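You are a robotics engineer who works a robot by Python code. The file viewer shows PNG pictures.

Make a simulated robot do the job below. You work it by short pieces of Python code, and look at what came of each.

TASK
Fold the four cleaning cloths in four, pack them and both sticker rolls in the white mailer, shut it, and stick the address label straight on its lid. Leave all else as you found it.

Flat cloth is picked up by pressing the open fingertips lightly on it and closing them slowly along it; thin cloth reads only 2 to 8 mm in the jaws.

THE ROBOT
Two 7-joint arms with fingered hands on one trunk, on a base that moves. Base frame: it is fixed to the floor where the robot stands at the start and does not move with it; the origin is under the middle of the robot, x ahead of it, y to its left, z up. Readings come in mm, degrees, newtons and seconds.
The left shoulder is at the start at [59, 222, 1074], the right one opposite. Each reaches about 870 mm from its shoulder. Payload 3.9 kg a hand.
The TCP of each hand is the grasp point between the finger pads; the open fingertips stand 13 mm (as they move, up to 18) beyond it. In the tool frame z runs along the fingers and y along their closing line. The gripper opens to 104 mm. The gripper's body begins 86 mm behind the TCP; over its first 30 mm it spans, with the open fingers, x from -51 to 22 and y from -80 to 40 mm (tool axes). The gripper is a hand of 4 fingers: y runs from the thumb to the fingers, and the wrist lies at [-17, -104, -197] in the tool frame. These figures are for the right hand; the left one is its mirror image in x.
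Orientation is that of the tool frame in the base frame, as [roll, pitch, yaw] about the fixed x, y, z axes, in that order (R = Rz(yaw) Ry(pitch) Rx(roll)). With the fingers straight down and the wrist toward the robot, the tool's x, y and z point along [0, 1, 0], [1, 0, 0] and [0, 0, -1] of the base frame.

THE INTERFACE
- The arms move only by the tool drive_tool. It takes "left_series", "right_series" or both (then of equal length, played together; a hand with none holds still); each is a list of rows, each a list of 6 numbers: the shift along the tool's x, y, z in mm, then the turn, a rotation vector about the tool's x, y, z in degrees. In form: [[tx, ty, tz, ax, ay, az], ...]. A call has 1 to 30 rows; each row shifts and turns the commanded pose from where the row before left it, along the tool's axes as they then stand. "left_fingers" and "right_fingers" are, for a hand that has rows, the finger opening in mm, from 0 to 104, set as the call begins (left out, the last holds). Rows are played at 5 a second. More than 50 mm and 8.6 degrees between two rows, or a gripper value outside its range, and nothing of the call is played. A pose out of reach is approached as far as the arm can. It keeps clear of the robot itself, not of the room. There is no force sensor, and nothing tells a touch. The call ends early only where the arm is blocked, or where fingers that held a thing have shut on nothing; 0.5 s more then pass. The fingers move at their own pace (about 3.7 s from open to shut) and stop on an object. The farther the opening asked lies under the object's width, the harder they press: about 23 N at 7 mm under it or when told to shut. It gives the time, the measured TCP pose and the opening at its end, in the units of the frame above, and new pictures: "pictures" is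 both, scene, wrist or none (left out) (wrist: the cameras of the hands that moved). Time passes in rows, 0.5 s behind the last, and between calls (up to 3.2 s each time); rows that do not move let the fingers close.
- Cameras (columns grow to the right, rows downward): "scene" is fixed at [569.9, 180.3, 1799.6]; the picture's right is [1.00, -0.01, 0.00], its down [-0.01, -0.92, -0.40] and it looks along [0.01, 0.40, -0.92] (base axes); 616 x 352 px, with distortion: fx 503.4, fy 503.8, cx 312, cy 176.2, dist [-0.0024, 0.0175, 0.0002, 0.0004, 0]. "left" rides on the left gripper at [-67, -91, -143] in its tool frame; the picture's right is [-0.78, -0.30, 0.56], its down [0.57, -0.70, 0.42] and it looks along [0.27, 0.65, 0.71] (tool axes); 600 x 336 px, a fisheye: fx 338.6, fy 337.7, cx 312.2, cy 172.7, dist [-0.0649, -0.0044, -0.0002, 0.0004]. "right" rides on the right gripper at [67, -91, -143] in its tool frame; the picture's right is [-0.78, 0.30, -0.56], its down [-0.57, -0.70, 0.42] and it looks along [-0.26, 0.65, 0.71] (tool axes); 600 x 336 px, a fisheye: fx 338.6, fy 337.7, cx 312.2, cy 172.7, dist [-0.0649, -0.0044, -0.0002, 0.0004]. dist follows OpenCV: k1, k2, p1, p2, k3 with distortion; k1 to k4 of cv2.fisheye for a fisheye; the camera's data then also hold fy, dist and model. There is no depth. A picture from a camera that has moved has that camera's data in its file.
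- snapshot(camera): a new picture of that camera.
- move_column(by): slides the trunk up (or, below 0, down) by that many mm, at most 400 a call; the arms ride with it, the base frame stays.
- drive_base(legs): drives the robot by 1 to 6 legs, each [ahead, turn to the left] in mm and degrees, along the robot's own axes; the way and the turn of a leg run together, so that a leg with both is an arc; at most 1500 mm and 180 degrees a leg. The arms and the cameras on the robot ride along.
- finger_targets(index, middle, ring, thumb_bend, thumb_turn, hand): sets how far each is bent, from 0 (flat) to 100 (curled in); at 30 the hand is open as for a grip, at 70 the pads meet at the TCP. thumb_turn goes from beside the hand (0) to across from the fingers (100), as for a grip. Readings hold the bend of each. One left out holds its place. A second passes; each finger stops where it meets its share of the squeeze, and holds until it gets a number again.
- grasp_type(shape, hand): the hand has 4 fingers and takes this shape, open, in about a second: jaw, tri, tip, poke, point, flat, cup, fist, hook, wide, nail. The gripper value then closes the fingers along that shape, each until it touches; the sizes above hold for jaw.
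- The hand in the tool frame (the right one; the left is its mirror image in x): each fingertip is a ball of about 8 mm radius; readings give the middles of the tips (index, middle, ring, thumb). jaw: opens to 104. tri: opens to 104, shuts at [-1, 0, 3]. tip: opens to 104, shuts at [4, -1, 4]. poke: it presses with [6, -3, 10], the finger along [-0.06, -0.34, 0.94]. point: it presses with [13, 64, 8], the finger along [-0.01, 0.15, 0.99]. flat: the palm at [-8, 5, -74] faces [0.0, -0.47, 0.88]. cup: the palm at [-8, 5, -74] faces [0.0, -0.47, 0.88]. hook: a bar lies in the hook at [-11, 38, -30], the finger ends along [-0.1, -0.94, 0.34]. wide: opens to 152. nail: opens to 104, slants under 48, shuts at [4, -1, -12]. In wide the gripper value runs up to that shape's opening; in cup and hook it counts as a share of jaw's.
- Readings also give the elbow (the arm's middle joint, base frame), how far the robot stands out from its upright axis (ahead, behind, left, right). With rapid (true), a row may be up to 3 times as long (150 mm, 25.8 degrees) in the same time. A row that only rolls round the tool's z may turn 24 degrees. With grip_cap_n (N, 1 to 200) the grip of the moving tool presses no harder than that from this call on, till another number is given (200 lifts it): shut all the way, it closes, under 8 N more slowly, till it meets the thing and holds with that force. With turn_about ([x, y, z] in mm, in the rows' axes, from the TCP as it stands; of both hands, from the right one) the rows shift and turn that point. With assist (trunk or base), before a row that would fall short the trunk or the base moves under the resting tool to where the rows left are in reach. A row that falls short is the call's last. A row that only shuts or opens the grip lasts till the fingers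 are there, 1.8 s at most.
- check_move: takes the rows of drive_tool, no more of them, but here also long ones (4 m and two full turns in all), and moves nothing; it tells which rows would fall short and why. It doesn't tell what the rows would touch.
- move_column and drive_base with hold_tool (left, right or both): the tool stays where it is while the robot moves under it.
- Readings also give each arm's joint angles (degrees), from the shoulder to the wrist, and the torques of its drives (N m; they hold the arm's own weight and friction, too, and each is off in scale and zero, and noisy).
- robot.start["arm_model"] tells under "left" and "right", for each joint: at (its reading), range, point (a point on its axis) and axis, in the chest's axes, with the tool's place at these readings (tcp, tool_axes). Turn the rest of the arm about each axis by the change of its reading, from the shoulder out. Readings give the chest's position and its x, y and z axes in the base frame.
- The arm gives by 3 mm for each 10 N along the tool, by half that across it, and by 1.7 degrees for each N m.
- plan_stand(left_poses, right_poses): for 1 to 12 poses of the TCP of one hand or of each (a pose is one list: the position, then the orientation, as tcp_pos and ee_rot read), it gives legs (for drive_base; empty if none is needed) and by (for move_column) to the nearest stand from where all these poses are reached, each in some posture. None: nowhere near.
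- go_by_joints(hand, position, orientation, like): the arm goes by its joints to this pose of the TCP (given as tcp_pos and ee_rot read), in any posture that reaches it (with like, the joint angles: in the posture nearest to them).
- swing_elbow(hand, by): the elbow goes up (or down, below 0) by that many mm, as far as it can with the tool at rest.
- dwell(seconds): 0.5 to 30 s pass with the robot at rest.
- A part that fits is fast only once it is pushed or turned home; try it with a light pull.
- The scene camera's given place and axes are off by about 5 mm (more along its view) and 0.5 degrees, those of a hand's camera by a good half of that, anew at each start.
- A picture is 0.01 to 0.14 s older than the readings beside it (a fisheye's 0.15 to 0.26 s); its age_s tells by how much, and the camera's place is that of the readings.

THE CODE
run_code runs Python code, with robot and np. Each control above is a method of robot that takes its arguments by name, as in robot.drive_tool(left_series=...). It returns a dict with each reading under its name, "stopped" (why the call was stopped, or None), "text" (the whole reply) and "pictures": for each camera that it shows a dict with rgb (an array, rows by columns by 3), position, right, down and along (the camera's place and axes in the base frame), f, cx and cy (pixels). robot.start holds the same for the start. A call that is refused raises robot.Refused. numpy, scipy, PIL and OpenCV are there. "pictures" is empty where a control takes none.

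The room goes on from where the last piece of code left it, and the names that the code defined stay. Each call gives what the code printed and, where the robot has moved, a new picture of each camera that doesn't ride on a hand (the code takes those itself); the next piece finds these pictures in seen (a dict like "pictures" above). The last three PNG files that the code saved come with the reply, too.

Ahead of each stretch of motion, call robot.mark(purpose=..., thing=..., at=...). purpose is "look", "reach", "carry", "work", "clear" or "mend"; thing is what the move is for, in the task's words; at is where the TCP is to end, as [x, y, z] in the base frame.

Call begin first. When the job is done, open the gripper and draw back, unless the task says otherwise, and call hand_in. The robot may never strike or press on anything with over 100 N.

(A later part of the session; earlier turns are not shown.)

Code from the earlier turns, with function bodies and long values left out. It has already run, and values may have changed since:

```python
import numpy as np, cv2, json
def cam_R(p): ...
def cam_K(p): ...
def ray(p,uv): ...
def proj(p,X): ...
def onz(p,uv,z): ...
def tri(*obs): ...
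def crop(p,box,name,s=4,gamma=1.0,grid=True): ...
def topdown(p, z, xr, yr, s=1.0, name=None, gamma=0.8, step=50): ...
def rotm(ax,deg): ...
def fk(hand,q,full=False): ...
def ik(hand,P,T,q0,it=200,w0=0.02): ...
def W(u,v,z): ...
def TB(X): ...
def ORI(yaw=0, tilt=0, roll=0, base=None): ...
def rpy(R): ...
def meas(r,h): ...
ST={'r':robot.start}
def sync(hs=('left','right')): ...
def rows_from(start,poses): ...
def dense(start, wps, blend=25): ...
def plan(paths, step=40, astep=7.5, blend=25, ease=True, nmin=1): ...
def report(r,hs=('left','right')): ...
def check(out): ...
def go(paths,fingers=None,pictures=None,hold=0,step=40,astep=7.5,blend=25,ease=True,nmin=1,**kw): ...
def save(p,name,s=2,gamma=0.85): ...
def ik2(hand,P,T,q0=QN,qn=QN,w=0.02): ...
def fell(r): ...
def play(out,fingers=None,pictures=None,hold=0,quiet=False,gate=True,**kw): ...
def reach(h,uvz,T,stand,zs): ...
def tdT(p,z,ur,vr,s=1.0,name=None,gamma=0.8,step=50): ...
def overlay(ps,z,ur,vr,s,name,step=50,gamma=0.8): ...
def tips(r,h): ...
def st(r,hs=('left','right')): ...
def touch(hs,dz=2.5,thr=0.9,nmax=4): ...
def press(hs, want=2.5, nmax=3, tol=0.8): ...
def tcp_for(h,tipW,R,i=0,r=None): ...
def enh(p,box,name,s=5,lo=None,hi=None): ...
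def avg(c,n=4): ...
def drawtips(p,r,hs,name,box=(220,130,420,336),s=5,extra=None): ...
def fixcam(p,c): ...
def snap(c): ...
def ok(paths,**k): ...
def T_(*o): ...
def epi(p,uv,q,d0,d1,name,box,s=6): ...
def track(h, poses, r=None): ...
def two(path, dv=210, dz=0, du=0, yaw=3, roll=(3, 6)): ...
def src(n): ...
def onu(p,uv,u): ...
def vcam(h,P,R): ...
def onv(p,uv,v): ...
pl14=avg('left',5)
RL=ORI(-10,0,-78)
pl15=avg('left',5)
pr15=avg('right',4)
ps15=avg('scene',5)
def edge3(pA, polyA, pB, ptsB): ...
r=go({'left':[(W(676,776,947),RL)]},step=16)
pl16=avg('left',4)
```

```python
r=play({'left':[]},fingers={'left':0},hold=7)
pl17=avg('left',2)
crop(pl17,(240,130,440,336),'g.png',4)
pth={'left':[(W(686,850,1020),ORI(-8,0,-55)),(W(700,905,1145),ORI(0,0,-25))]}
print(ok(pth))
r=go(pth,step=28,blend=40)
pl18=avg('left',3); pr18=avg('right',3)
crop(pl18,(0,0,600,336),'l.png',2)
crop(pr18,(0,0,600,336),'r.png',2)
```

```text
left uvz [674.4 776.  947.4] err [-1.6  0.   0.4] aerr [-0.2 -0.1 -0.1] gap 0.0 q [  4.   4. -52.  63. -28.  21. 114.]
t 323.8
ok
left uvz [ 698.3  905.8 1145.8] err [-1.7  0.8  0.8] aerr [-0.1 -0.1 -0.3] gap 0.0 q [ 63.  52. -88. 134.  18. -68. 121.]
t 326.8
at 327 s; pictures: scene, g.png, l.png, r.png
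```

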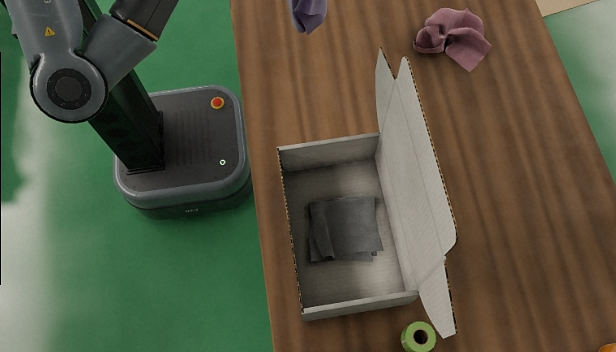

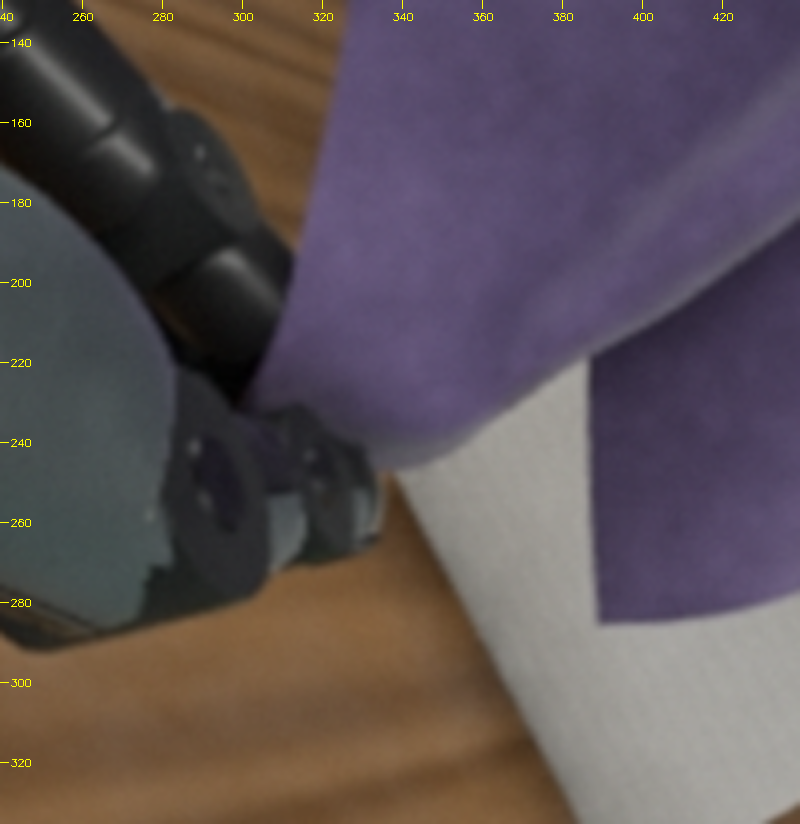

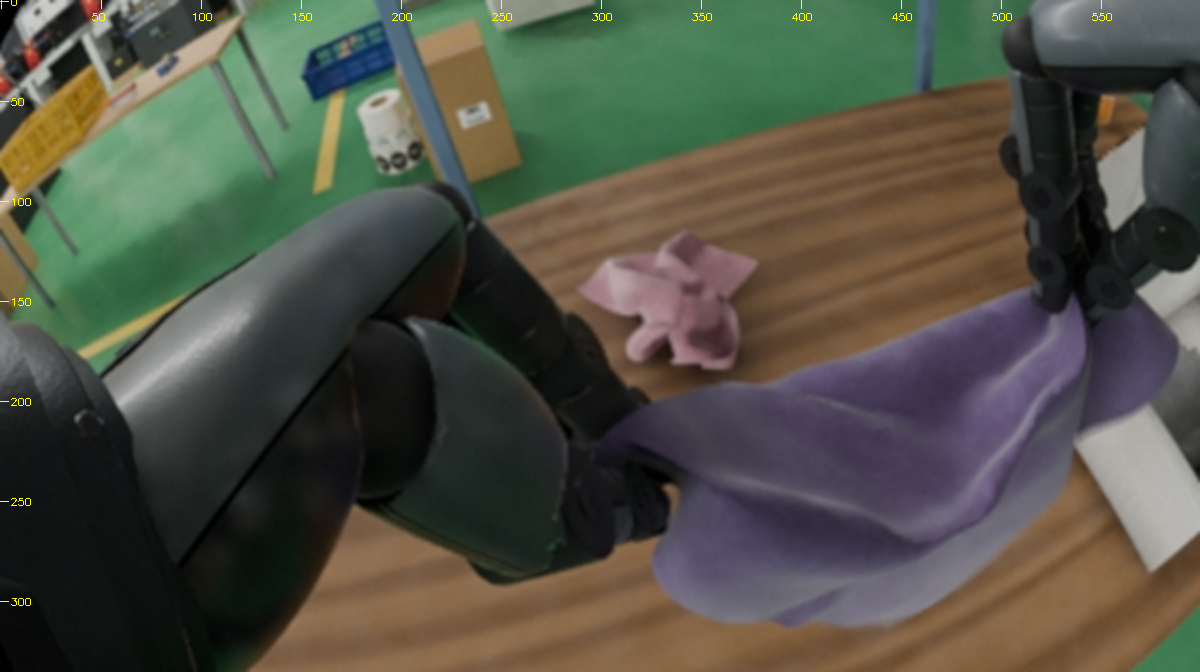

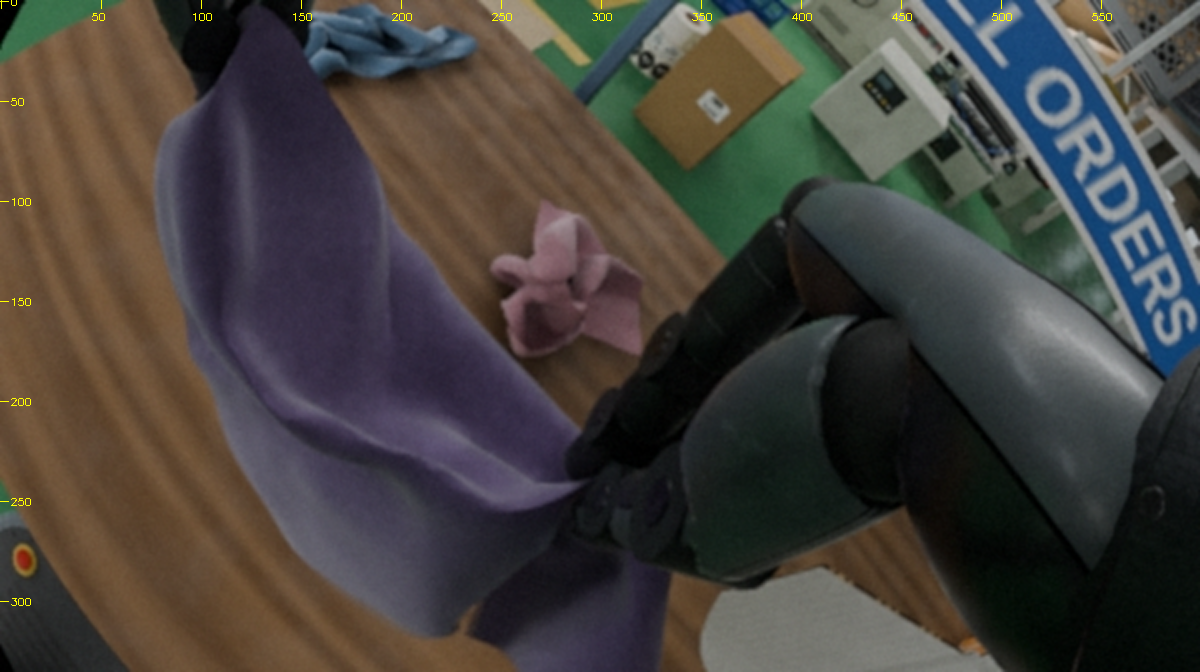

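```python
robot.mark(purpose='mend',thing='lilac cleaning cloth',at=W(680,810,940).tolist())
pth={'right':[(W(695,740,1140),ORI(15,0,5)),(W(685,770,1040),ORI(15,0,40)),(W(675,810,945),ORI(15,0,72))],
     'left':[(W(700,930,1150),ORI(0,0,-22)),(W(700,955,1158),ORI(0,0,-15)),(W(700,960,1160),ORI(0,0,-12))]}
print(ok(pth))
print(track('right',plan(pth)['right'])[::2].round())
print(ok({'right':pth['right']+[(W(690,930,915),ORI(10,0,80))],'left':pth['left']+[pth['left'][-1]]}))
```

```text
ok
[[ -8.  49.  -9. 143.  36. -77.  28.   0.   0.]
 [-13.  44.  -5. 138.  48. -68.  23.   0.   0.]
 [-16.  39.  -4. 129.  62. -62.  14.   0.   0.]
 [-15.  34.  -3. 118.  78. -59.   4.   0.   0.]
 [-12.  28.  -3. 102.  93. -62.  -8.   0.   0.]
 [ -8.  23.  -2.  87. 102. -67. -17.   0.   0.]]
ok
at 328 s; pictures: scene
```

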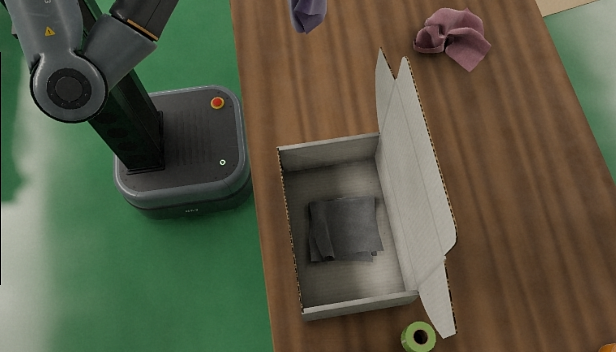

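```python
r=play({'right':[]},fingers={'right':32},hold=3,quiet=True)
r=go(pth,step=36,astep=8,blend=30)
r=robot.dwell(seconds=1.0); ST['r']=r
pl19=avg('left',4); pr19=avg('right',4); ps19=avg('scene',4)
crop(pl19,(0,0,600,336),'l.png',2)
crop(pr19,(0,0,600,336),'r.png',2)
print(TB(np.array(r['right_elbow'])))
```

```text
right uvz [675.6 810.1 945.6] err [0.6 0.1 0.6] aerr [ 0.1 -0.2 -0.1] gap 30.4 q [ -8.  23.  -2.  87. 103. -67. -18.]
left uvz [ 699.1  960.2 1160.1] err [-0.9  0.2  0.1] aerr [-0.2  0.2 -0.2] gap 0.0 q [ 70.  57. -88. 140.  30. -76. 112.]
t 331.8
[ 306.6  631.5 1142. ]
at 334 s; pictures: scene, l.png, r.png
```

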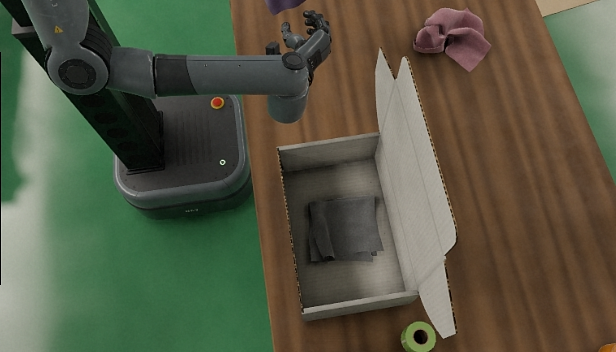

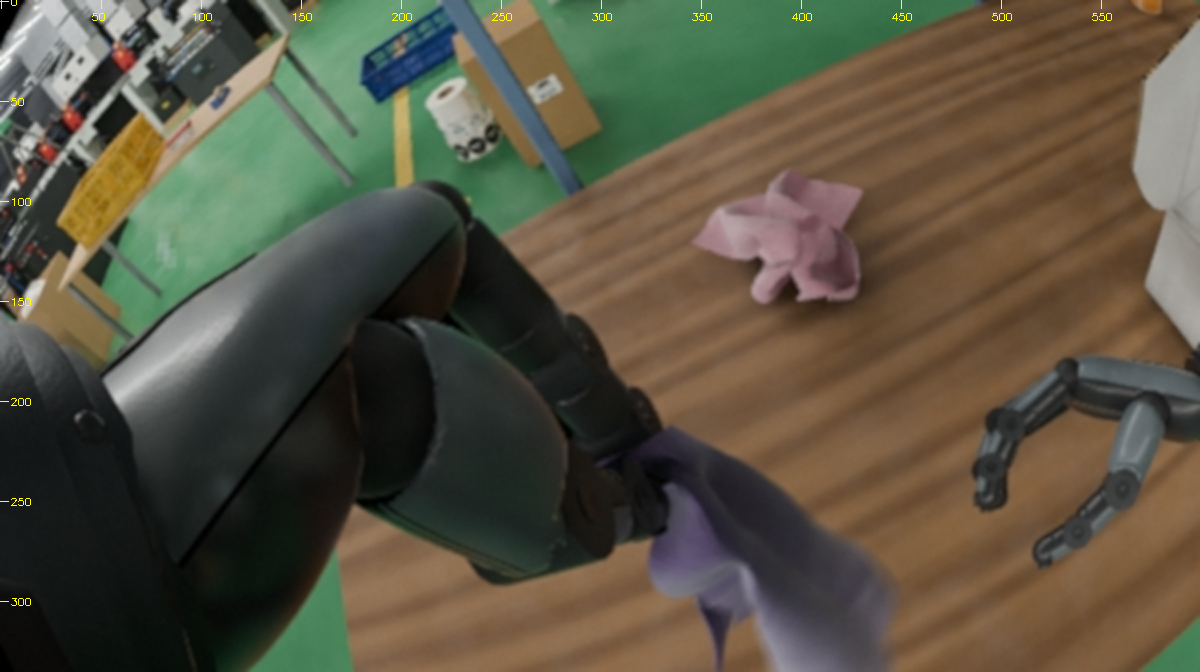

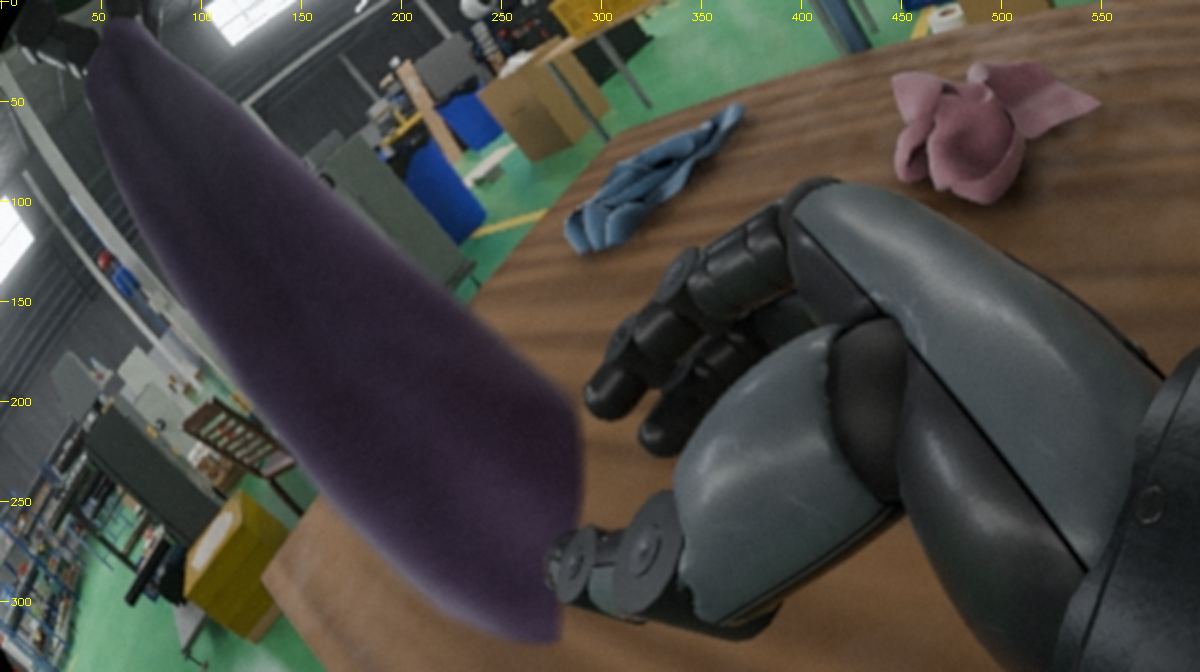

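```python
ims=[snap('right') for i in range(3)]
print([np.abs(ims[i]['rgb'].astype(float)-pr19['rgb'].astype(float)).mean().round(2) for i in range(3)])
for z in (1150,1050,950,900,860,825):
    X=W(700,955,z); print(z,proj(pr19,X).round(),proj(pl19,X).round(),proj(ps19,X).round())
print(onv(pr19,[(278,320),(288,205),(215,295),(290,240)],920))
pl20=avg('left',4); pr20=avg('right',4); ps20=avg('scene',4)
enh(pl20,(300,190,470,336),'l.png',6)
enh(pr20,(100,120,360,336),'r.png',4,lo=10,hi=130)
enh(ps20,(240,0,340,60),'g.png',9)
```

```text
[np.float64(4.44), np.float64(6.16), np.float64(2.75)]
1150 [[72. 34.]] [[328. 238.]] [[ 296. -110.]]
1050 [[138. 114.]] [[369. 282.]] [[297. -65.]]
950 [[214. 193.]] [[390. 303.]] [[298. -27.]]
900 [[249. 226.]] [[397. 310.]] [[299. -11.]]
860 [[275. 249.]] [[401. 315.]] [[299.   2.]]
825 [[295. 267.]] [[404. 318.]] [[300.  12.]]
[[636.9 920.  836.3]
 [730.  920.  898.4]
 [623.8 920.  909.2]
 [706.4 920.  875.2]]
at 338 s; pictures: l.png, r.png, g.png
```

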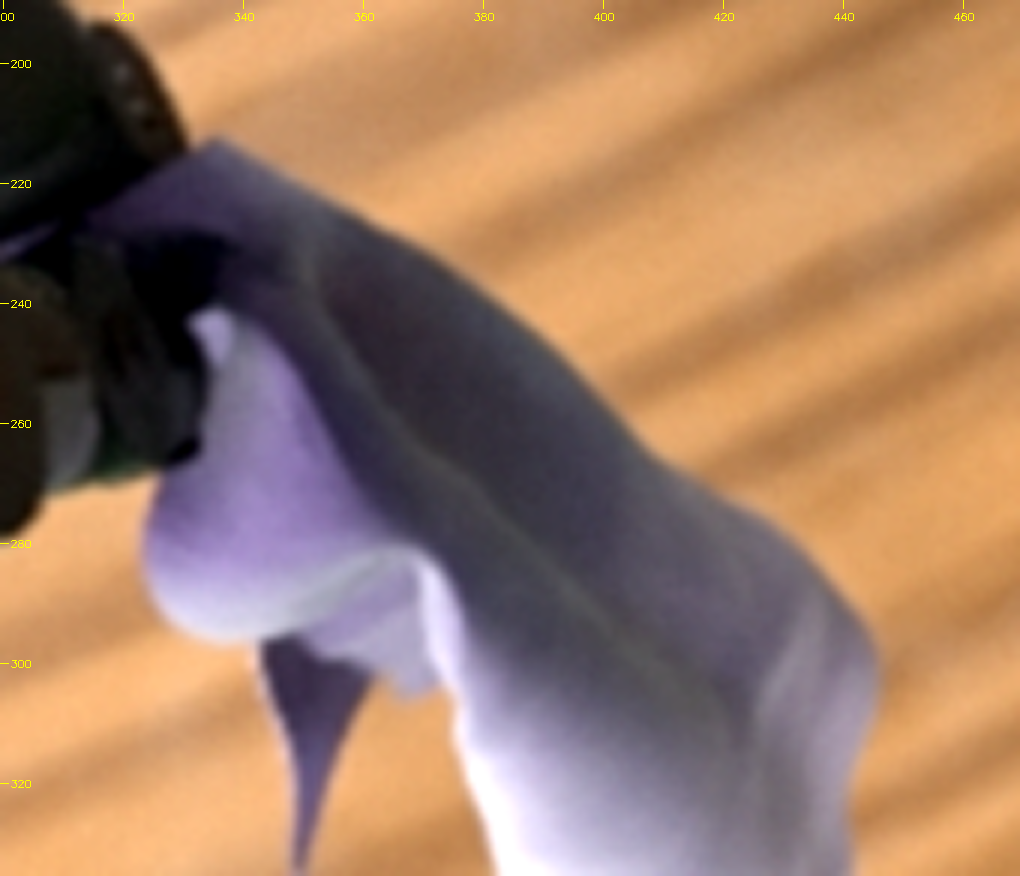

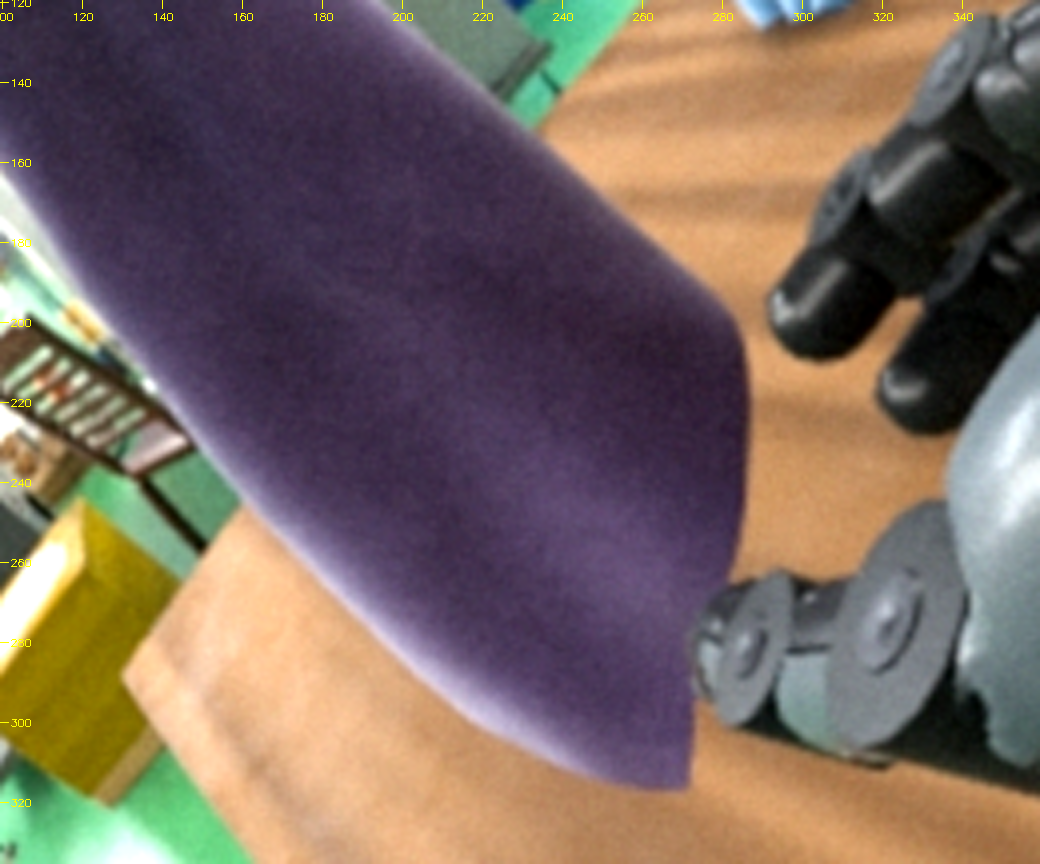

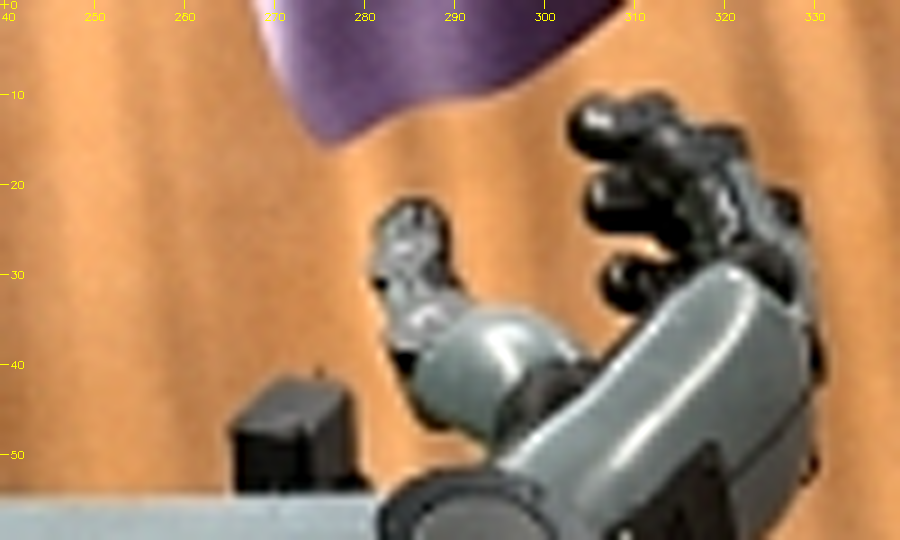

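```python
for z in (900,920,950): print(z,TB(onz(pl20,[(368,304),(349,335),(324,280),(340,296),(445,300),(383,335),(370,282)],z)).tolist())
print(TB(pl20['position']))
for y in (35,50,65,80):
    print(y,ok({'left':[(W(700,960,1160),ORI(y,0,-8))]}), track('left',plan({'left':[(W(700,960,1160),ORI(y,0,-8))]})['left'])[-1].round())
for y in (-90,-120,-150):
    pp={'left':[(W(700,960,1160),ORI(y/2,0,-8)),(W(700,960,1160),ORI(y,0,-8))]}
    print(y,ok(pp), track('left',plan(pp)['left'])[-1].round())
```

```text
900 [[724.7465033116341, 984.4761997395832, 900.0], [696.2842168897525, 1022.0538500931974, 900.0], [782.8835411728551, 1026.6179674770397, 900.0], [751.623920079805, 1014.1833787419996, 900.0], [681.92019856121, 896.2078215754323, 900.0], [677.6923089430892, 982.6050487139431, 900.0], [751.3400794213087, 970.8065346926905, 900.0]]
920 [[719.1189897323086, 981.6264959592438, 920.0], [692.0293720551524, 1017.3918651286953, 920.0], [774.452215784452, 1021.7358659278334, 920.0], [744.7001722700395, 1009.9009679926504, 920.0], [678.3580963515698, 897.6150928693223, 920.0], [674.3341078483813, 979.8455861212401, 920.0], [744.4300205750588, 968.6160865210752, 920.0]]
950 [[710.6777193633203, 977.3519402887346, 950.0], [685.6471048032522, 1010.398887681942, 950.0], [761.8052277018475, 1014.4127136040238, 950.0], [734.3145505553913, 1003.4773518686268, 950.0], [673.0149430371092, 899.7259998101578, 950.0], [669.2968062063193, 975.7063922321856, 950.0], [734.0649323056841, 965.3304142636522, 950.0]]
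[ 608.1  925.4 1314.7]
35 ok [  71.   39.  -83.  132.   43. -110.  142.    0.    0.]
50 ok [  75.   34.  -83.  127.   54. -115.  158.    2.    0.]
65 ok [  82.   31.  -85.  122.   68. -115.  172.    4.    2.]
80 left hand would fall short: row 10, 11, 12 (row 10: joint 6, 7 at its end (1 is at the shoulder); short by 1.0 mm and 6.0 degrees; [  84.   28.  -83.  116.   78. -115.  172.   19.   15.]
-90 ok [ 85.  60. -86. 119. 113. -42. -23.   0.   0.]
-120 ok [ 81.  50. -78. 104. 126. -65. -56.   0.   0.]
-150 ok [ 83.  38. -77.  93. 127. -85. -80.   0.   0.]
at 338 s; pictures: scene
```

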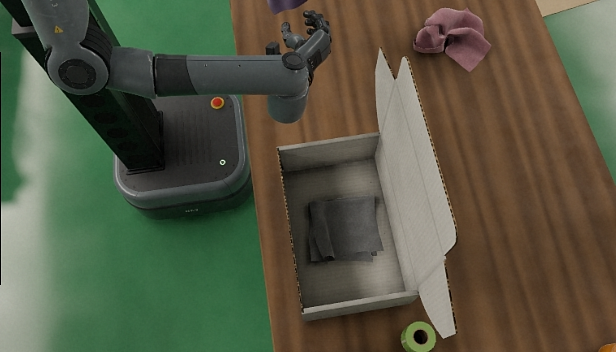

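```python
robot.mark(purpose='mend',thing='lilac cleaning cloth',at=W(700,965,1160).tolist())
pp={'left':[(W(700,962,1160),ORI(-68,0,-10)),(W(700,965,1160),ORI(-135,0,-8))]}
r=go(pp,astep=8.3)
r=robot.dwell(seconds=1.5); ST['r']=r
pl21=avg('left',4); pr21=avg('right',4); ps21=avg('scene',4)
crop(pl21,(0,0,600,336),'l.png',2)
crop(pr21,(0,0,400,336),'r.png',3,gamma=0.7)
enh(ps21,(240,0,380,60),'g.png',7)
```

```text
left uvz [ 698.4  964.4 1160.4] err [-1.6 -0.6  0.4] aerr [-0.3  0.1 -0.2] gap 0.0 q [ 81.  45. -77.  98. 128. -76. -69.]
t 342.4
at 344 s; pictures: scene, l.png, r.png, g.png
```

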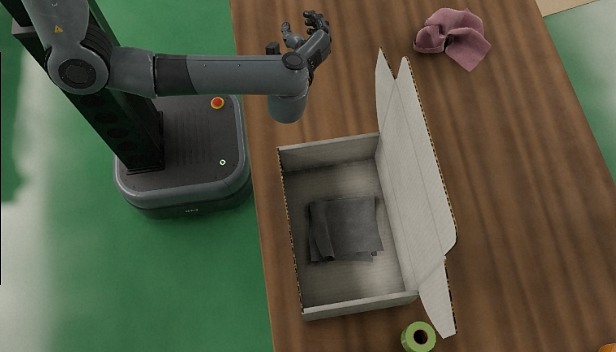

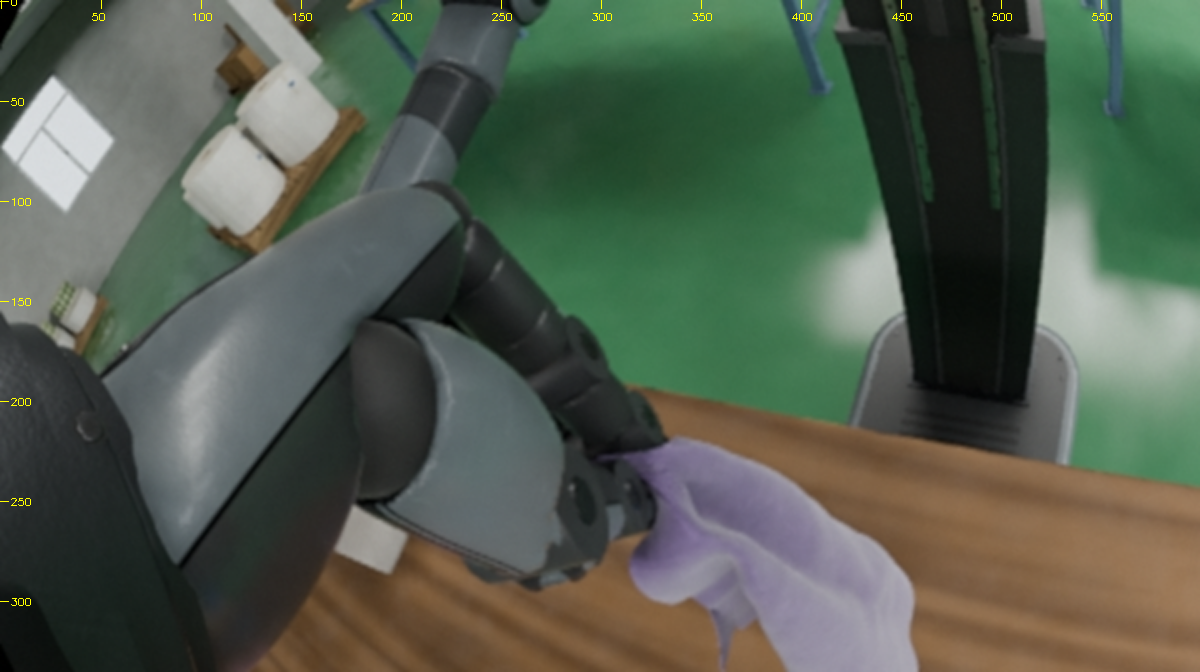

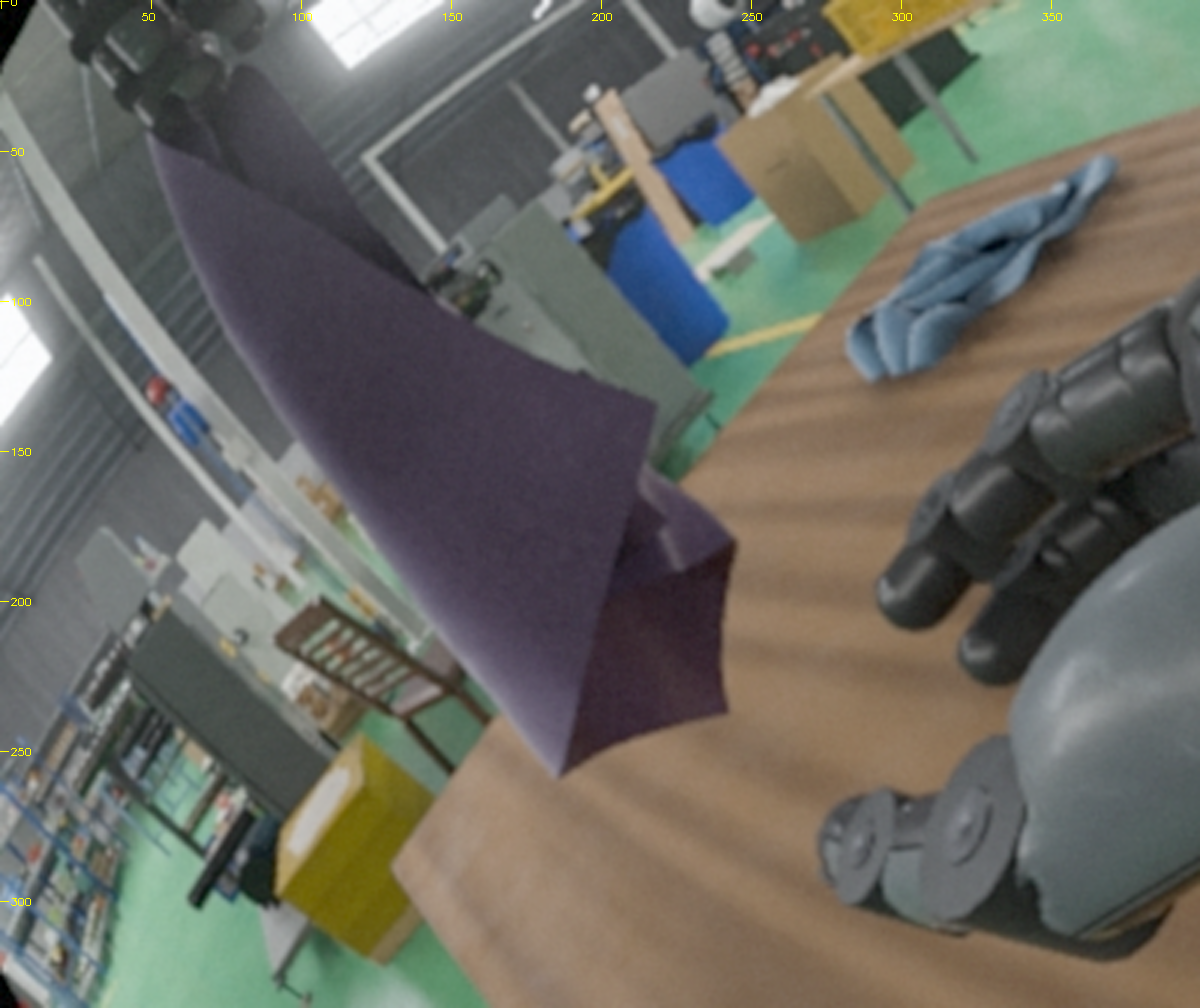

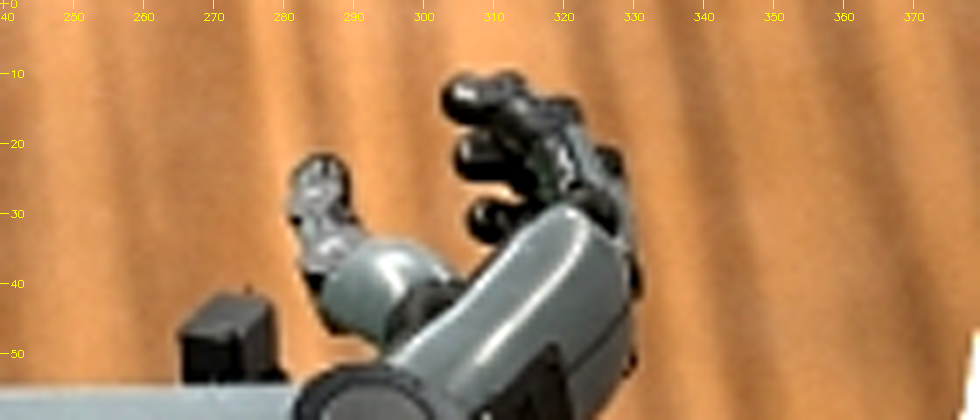

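```python
pl21=avg('left',4); pr21=avg('right',4)
enh(pl21,(300,200,470,336),'l.png',6)
enh(pr21,(130,80,280,280),'r.png',5,lo=10,hi=140)
T_((pl21,(361,335)),(pr21,(218,135)))
T_((pl21,(316,282)),(pr21,(186,258)))
T_((pl21,(368,314)),(pr21,(194,123)))
T_((pl21,(455,300)),(pr21,(245,180)))
print(TB(pl21['position']),TB(pr21['position']))
```

```text
[743.2 950.3 983.4] [[2.0, -1.9], [1.9, -2.5]] dist to right 161 to left 183
[669.5 870.  968.7] [[14.3, -29.0], [36.2, -45.5]] dist to right 65 to left 216
[ 727.2  953.4 1006.8] [[-3.3, 3.4], [-3.2, 3.9]] dist to right 165 to left 157
[ 711.1 1006.1  919.9] [[-21.8, 25.0], [-26.3, 21.8]] dist to right 201 to left 244
[ 729.7 1061.8 1311.4] [ 618.8  675.4 1054.1]
at 344 s; pictures: l.png, r.png
```

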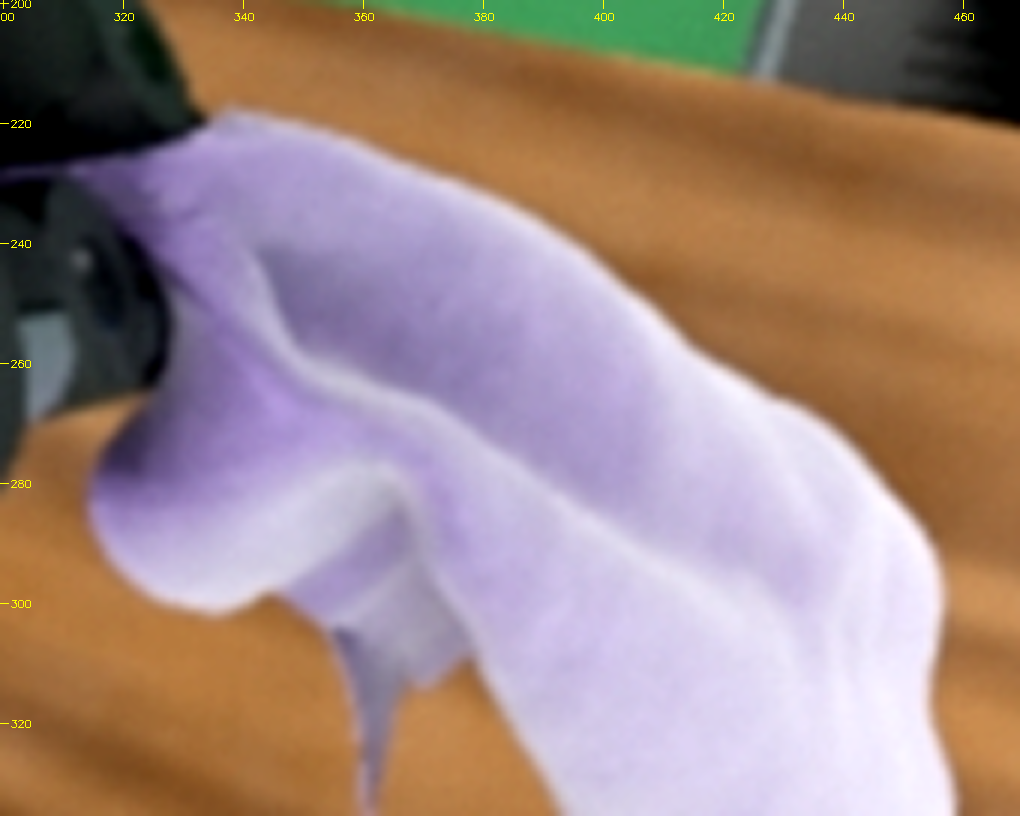

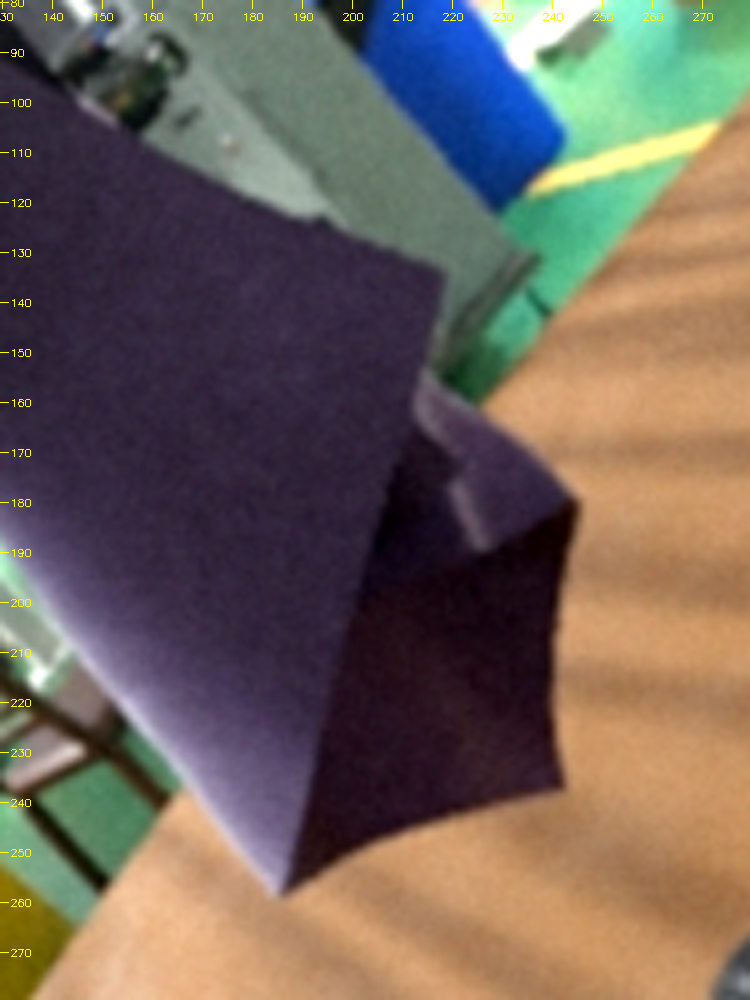

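```python
RR=ORI(60,0,72)
robot.mark(purpose='mend',thing='lilac cleaning cloth',at=W(730,950,985).tolist())
pth={'right':[(W(745,860,975),ORI(42,0,72)),(W(785,918,1000),RR)]}
print(ok(pth)); print(track('right',plan(pth)['right'])[-1].round())
print(ok({'right':pth['right']+[(W(728,950,985),RR)]}))
r=go(pth,step=30,blend=40)
print(TB(np.array(r['right_elbow'])))
pl22=avg('left',4); pr22=avg('right',4)
enh(pl22,(250,200,470,336),'l.png',5)
crop(pr22,(60,20,400,336),'r.png',3,gamma=0.7)
```

```text
right hand would fall short: row 7, 8 (row 7: the arm is stretched; short by 18.0 mm and 4.0 degrees; the last pose is in reach wi
[ 54.  10.  -9.  16.  90. -99. -37.  22.   2.]
right hand would fall short: row 6, 7 (row 6: the arm is stretched; short by 8.0 mm and 2.0 degrees; another posture of the arm re
right hand would fall short: row 7, 8 (row 7: the arm is stretched; short by 19.0 mm and 5.0 degrees; the last pose is in reach with the trunk moved by -200.0 mm; with assist the robot looks for a place from which the rows are in reach)
right fingertips at the last pose, as now bent (base frame): [[643.0, 1049.0, 1008.0], [649.0, 1046.0, 989.0], [659.0, 1043.0, 970.0], [629.0, 1002.0, 1000.0]]
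Traceback (most recent call last):
  File "code131", line 6, in <module>
    r=go(pth,step=30,blend=40)
  File "code5", line 81, in go
    return play(plan(paths,step,astep,blend,ease,nmin),fingers,pictures,hold,**kw)
  File "code8", line 18, in play
    print(tx); raise RuntimeError('not played: falls short')
               ^^^^^^^^^^^^^^^^^^^^^^^^^^^^^^^^^^^^^^^^^^^^^
RuntimeError: not played: falls short
at 344 s; pictures: scene
```

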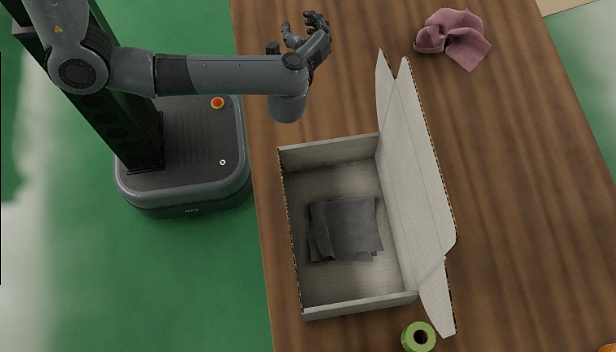

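```python
for yl,yr,rl in [(-155,45,65),(-155,45,72),(-155,50,60)]:
    RR=ORI(yr,0,rl); B=W(697,936,993); d=RR[:,2]
    pth={'right':[(B-d*60+[0,0,-3],RR),(B+d*15,RR)],'left':[(W(660,965,1170),ORI(yl,0,-8))]*2}
    print(yl,yr,rl,TB(B-d*60),ok(pth),track('right',plan(pth)['right'])[-1].round(),track('left',plan(pth)['left'])[-1].round())
```

```text
-155 45 65 [ 735.5  897.5 1018.4] ok [ 12.  21. -21.  84.  94. -76. -12.   0.   0.] [ 83.  42. -76. 102. 128. -85. -78.   0.   0.]
-155 45 72 [ 737.3  895.7 1011.5] ok [ 14.  19. -19.  78.  98. -79. -13.   0.   0.] [ 83.  42. -76. 102. 128. -85. -78.   0.   0.]
-155 50 60 [ 736.8  902.6 1023. ] ok [ 15.  22. -23.  85.  91. -77. -14.   0.   0.] [ 83.  42. -76. 102. 128. -85. -78.   0.   0.]
at 344 s; pictures: scene
```

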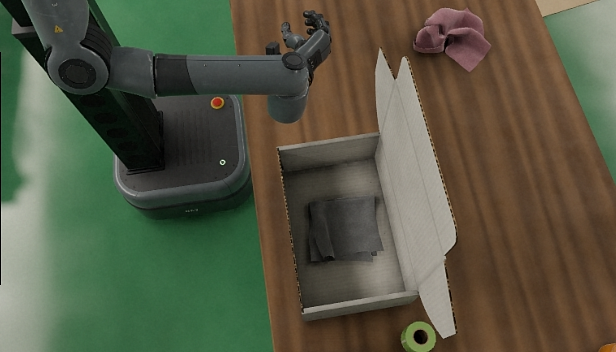

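```python
RR=ORI(47,0,66)
robot.mark(purpose='mend',thing='lilac cleaning cloth',at=W(690,942,992).tolist())
pth={'right':[(W(738,893,1014),RR)],'left':[(W(660,965,1170),ORI(-155,0,-8))]}
r=go(pth,step=22,astep=5.5)
r=robot.dwell(seconds=1.0); ST['r']=r
print(TB(np.array(r['right_elbow'])))
pl22=avg('left',4); pr22=avg('right',4)
enh(pl22,(250,200,470,336),'l.png',5)
crop(pr22,(60,20,400,336),'r.png',3,gamma=0.7)
```

```text
right uvz [ 737.6  893.1 1014.8] err [-0.4  0.1  0.8] aerr [ 0.1 -0.1  0. ] gap 30.4 q [ 22.  23. -16.  73.  99. -85. -14.]
left uvz [ 658.7  964.8 1170.5] err [-1.3 -0.2  0.5] aerr [-0.2 -0.1 -0.3] gap 0.0 q [ 83.  42. -77. 103. 128. -85. -79.]
t 346.0
[ 464.8  648.4 1170.9]
at 348 s; pictures: scene, l.png, r.png
```

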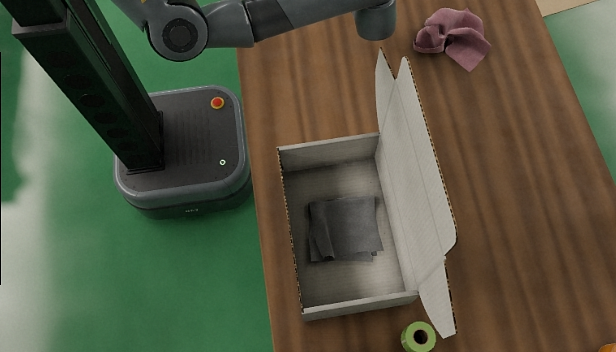

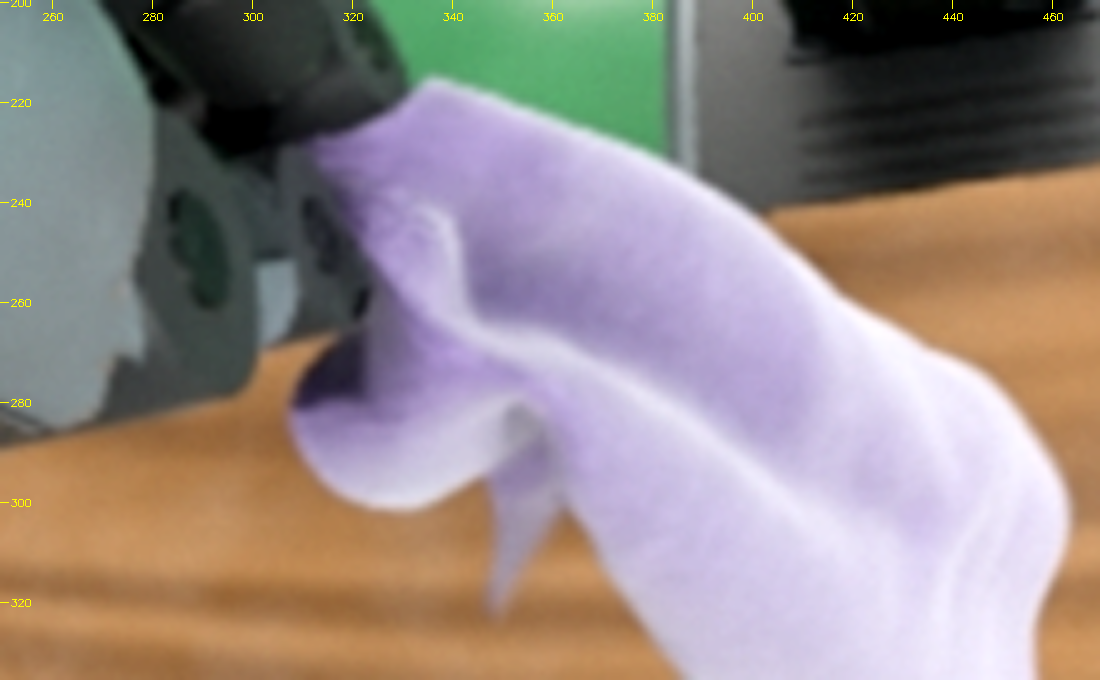

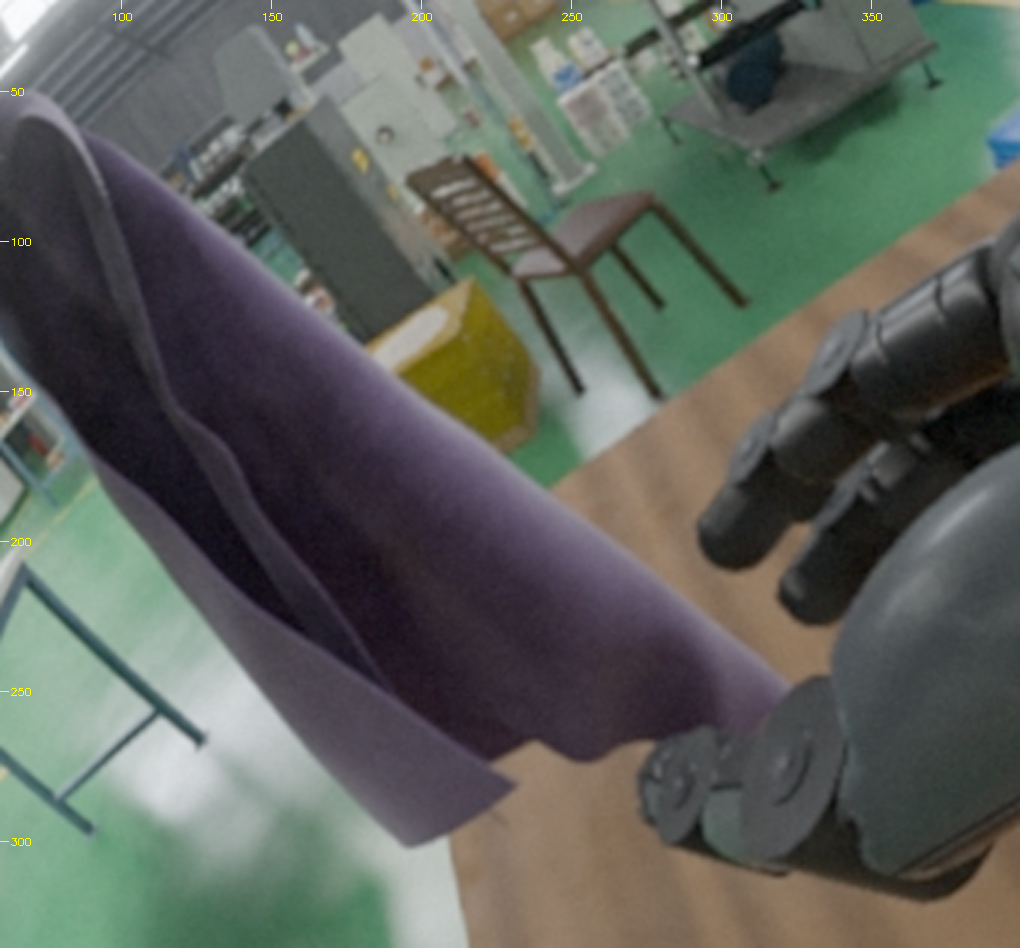

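```python
pl23=avg('left',4); pr23=avg('right',4)
enh(pl23,(290,240,420,336),'l.png',8)
enh(pr23,(130,180,300,320),'r.png',6,lo=10,hi=140)
T_((pl22,(349,323)),(pr22,(232,281)))
T_((pl22,(349,323)),(pr22,(228,294)))
T_((pl22,(308,283)),(pr22,(197,302)))
print(TB(pl22['position']),TB(pr22['position']))
```

```text
[681.3 920.2 998.1] [[-1.3, -4.2], [5.6, -3.9]] dist to right 65 to left 179
[677.3 916.9 993.8] [[-2.5, -7.4], [9.9, -7.2]] dist to right 69 to left 183
[ 655.9  890.  1025.9] [[2.9, 7.9], [-12.6, 6.3]] dist to right 83 to left 162
[ 720.7 1045.9 1321.1] [ 753.   756.3 1134.3]
at 351 s; pictures: l.png, r.png
```

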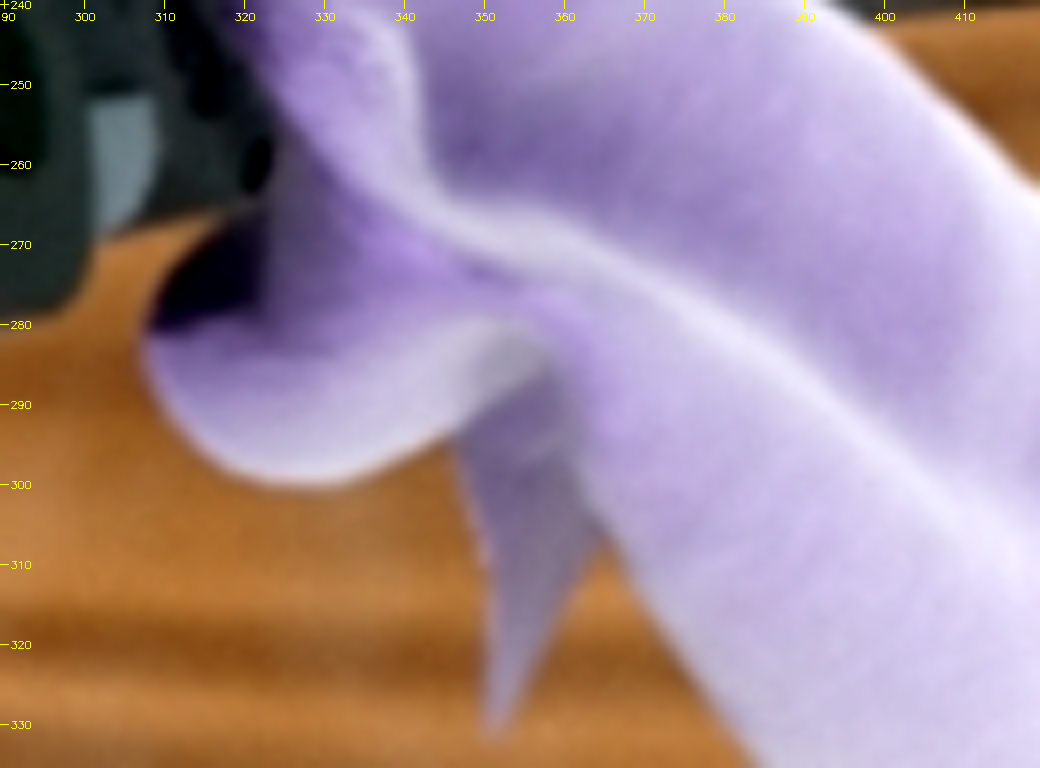

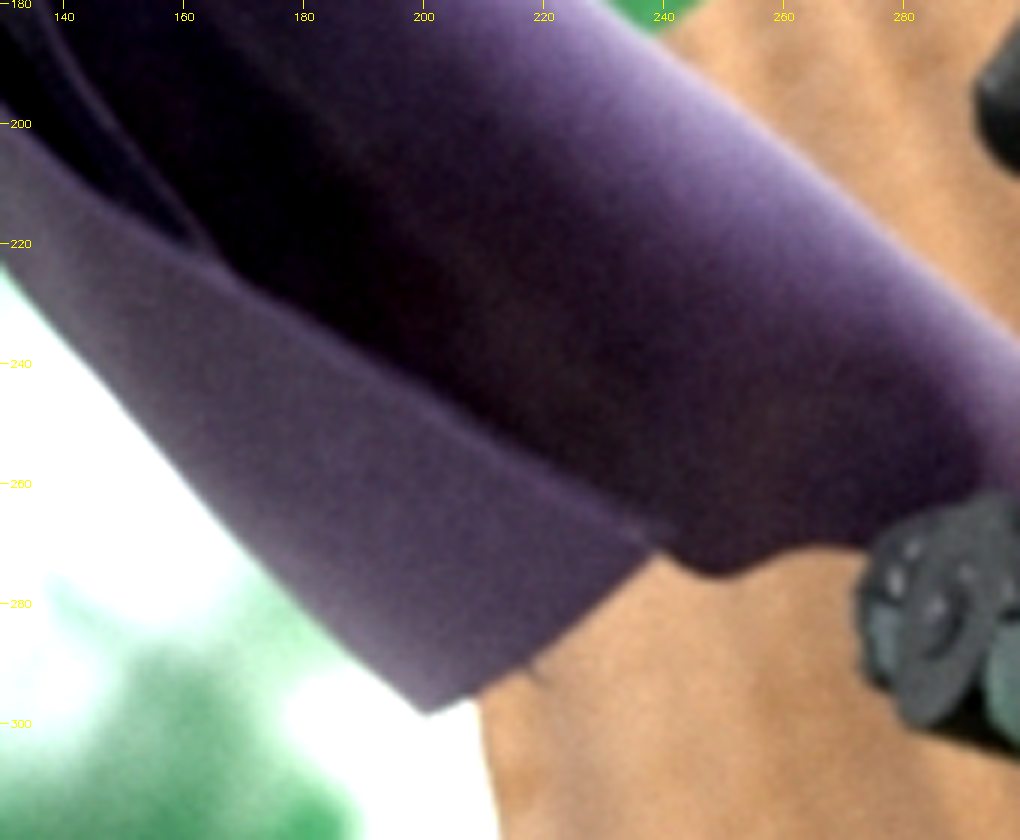

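```python
pl24=avg('left',3); pr24=avg('right',3)
enh(pl24,(290,240,420,336),'l.png',8)
enh(pr24,(130,180,300,320),'r.png',6,lo=10,hi=110)
T_((pl23,(351,332)),(pr23,(242,268)))
edge3(pl23,[(351,332),(351,315),(346,293)],pr23,[(220,256),(200,245),(170,227)])
```

```text
[691.6 923.9 999.5] [[-1.0, -3.9], [5.1, -3.7]] dist to right 58 to left 178
(220, 256) [351. 316.] [ 680.8  929.4 1013.6] [[-0.0, 0.0], [-0.1, 0.0]]
(200, 245) [350. 309.] [ 675.6  932.9 1027.3] [[-0.0, 0.0], [-0.1, 0.1]]
(170, 227) [347. 298.] [ 668.3  937.8 1048.2] [[-0.0, -0.0], [-0.0, -0.0]]
at 353 s; pictures: l.png, r.png
```

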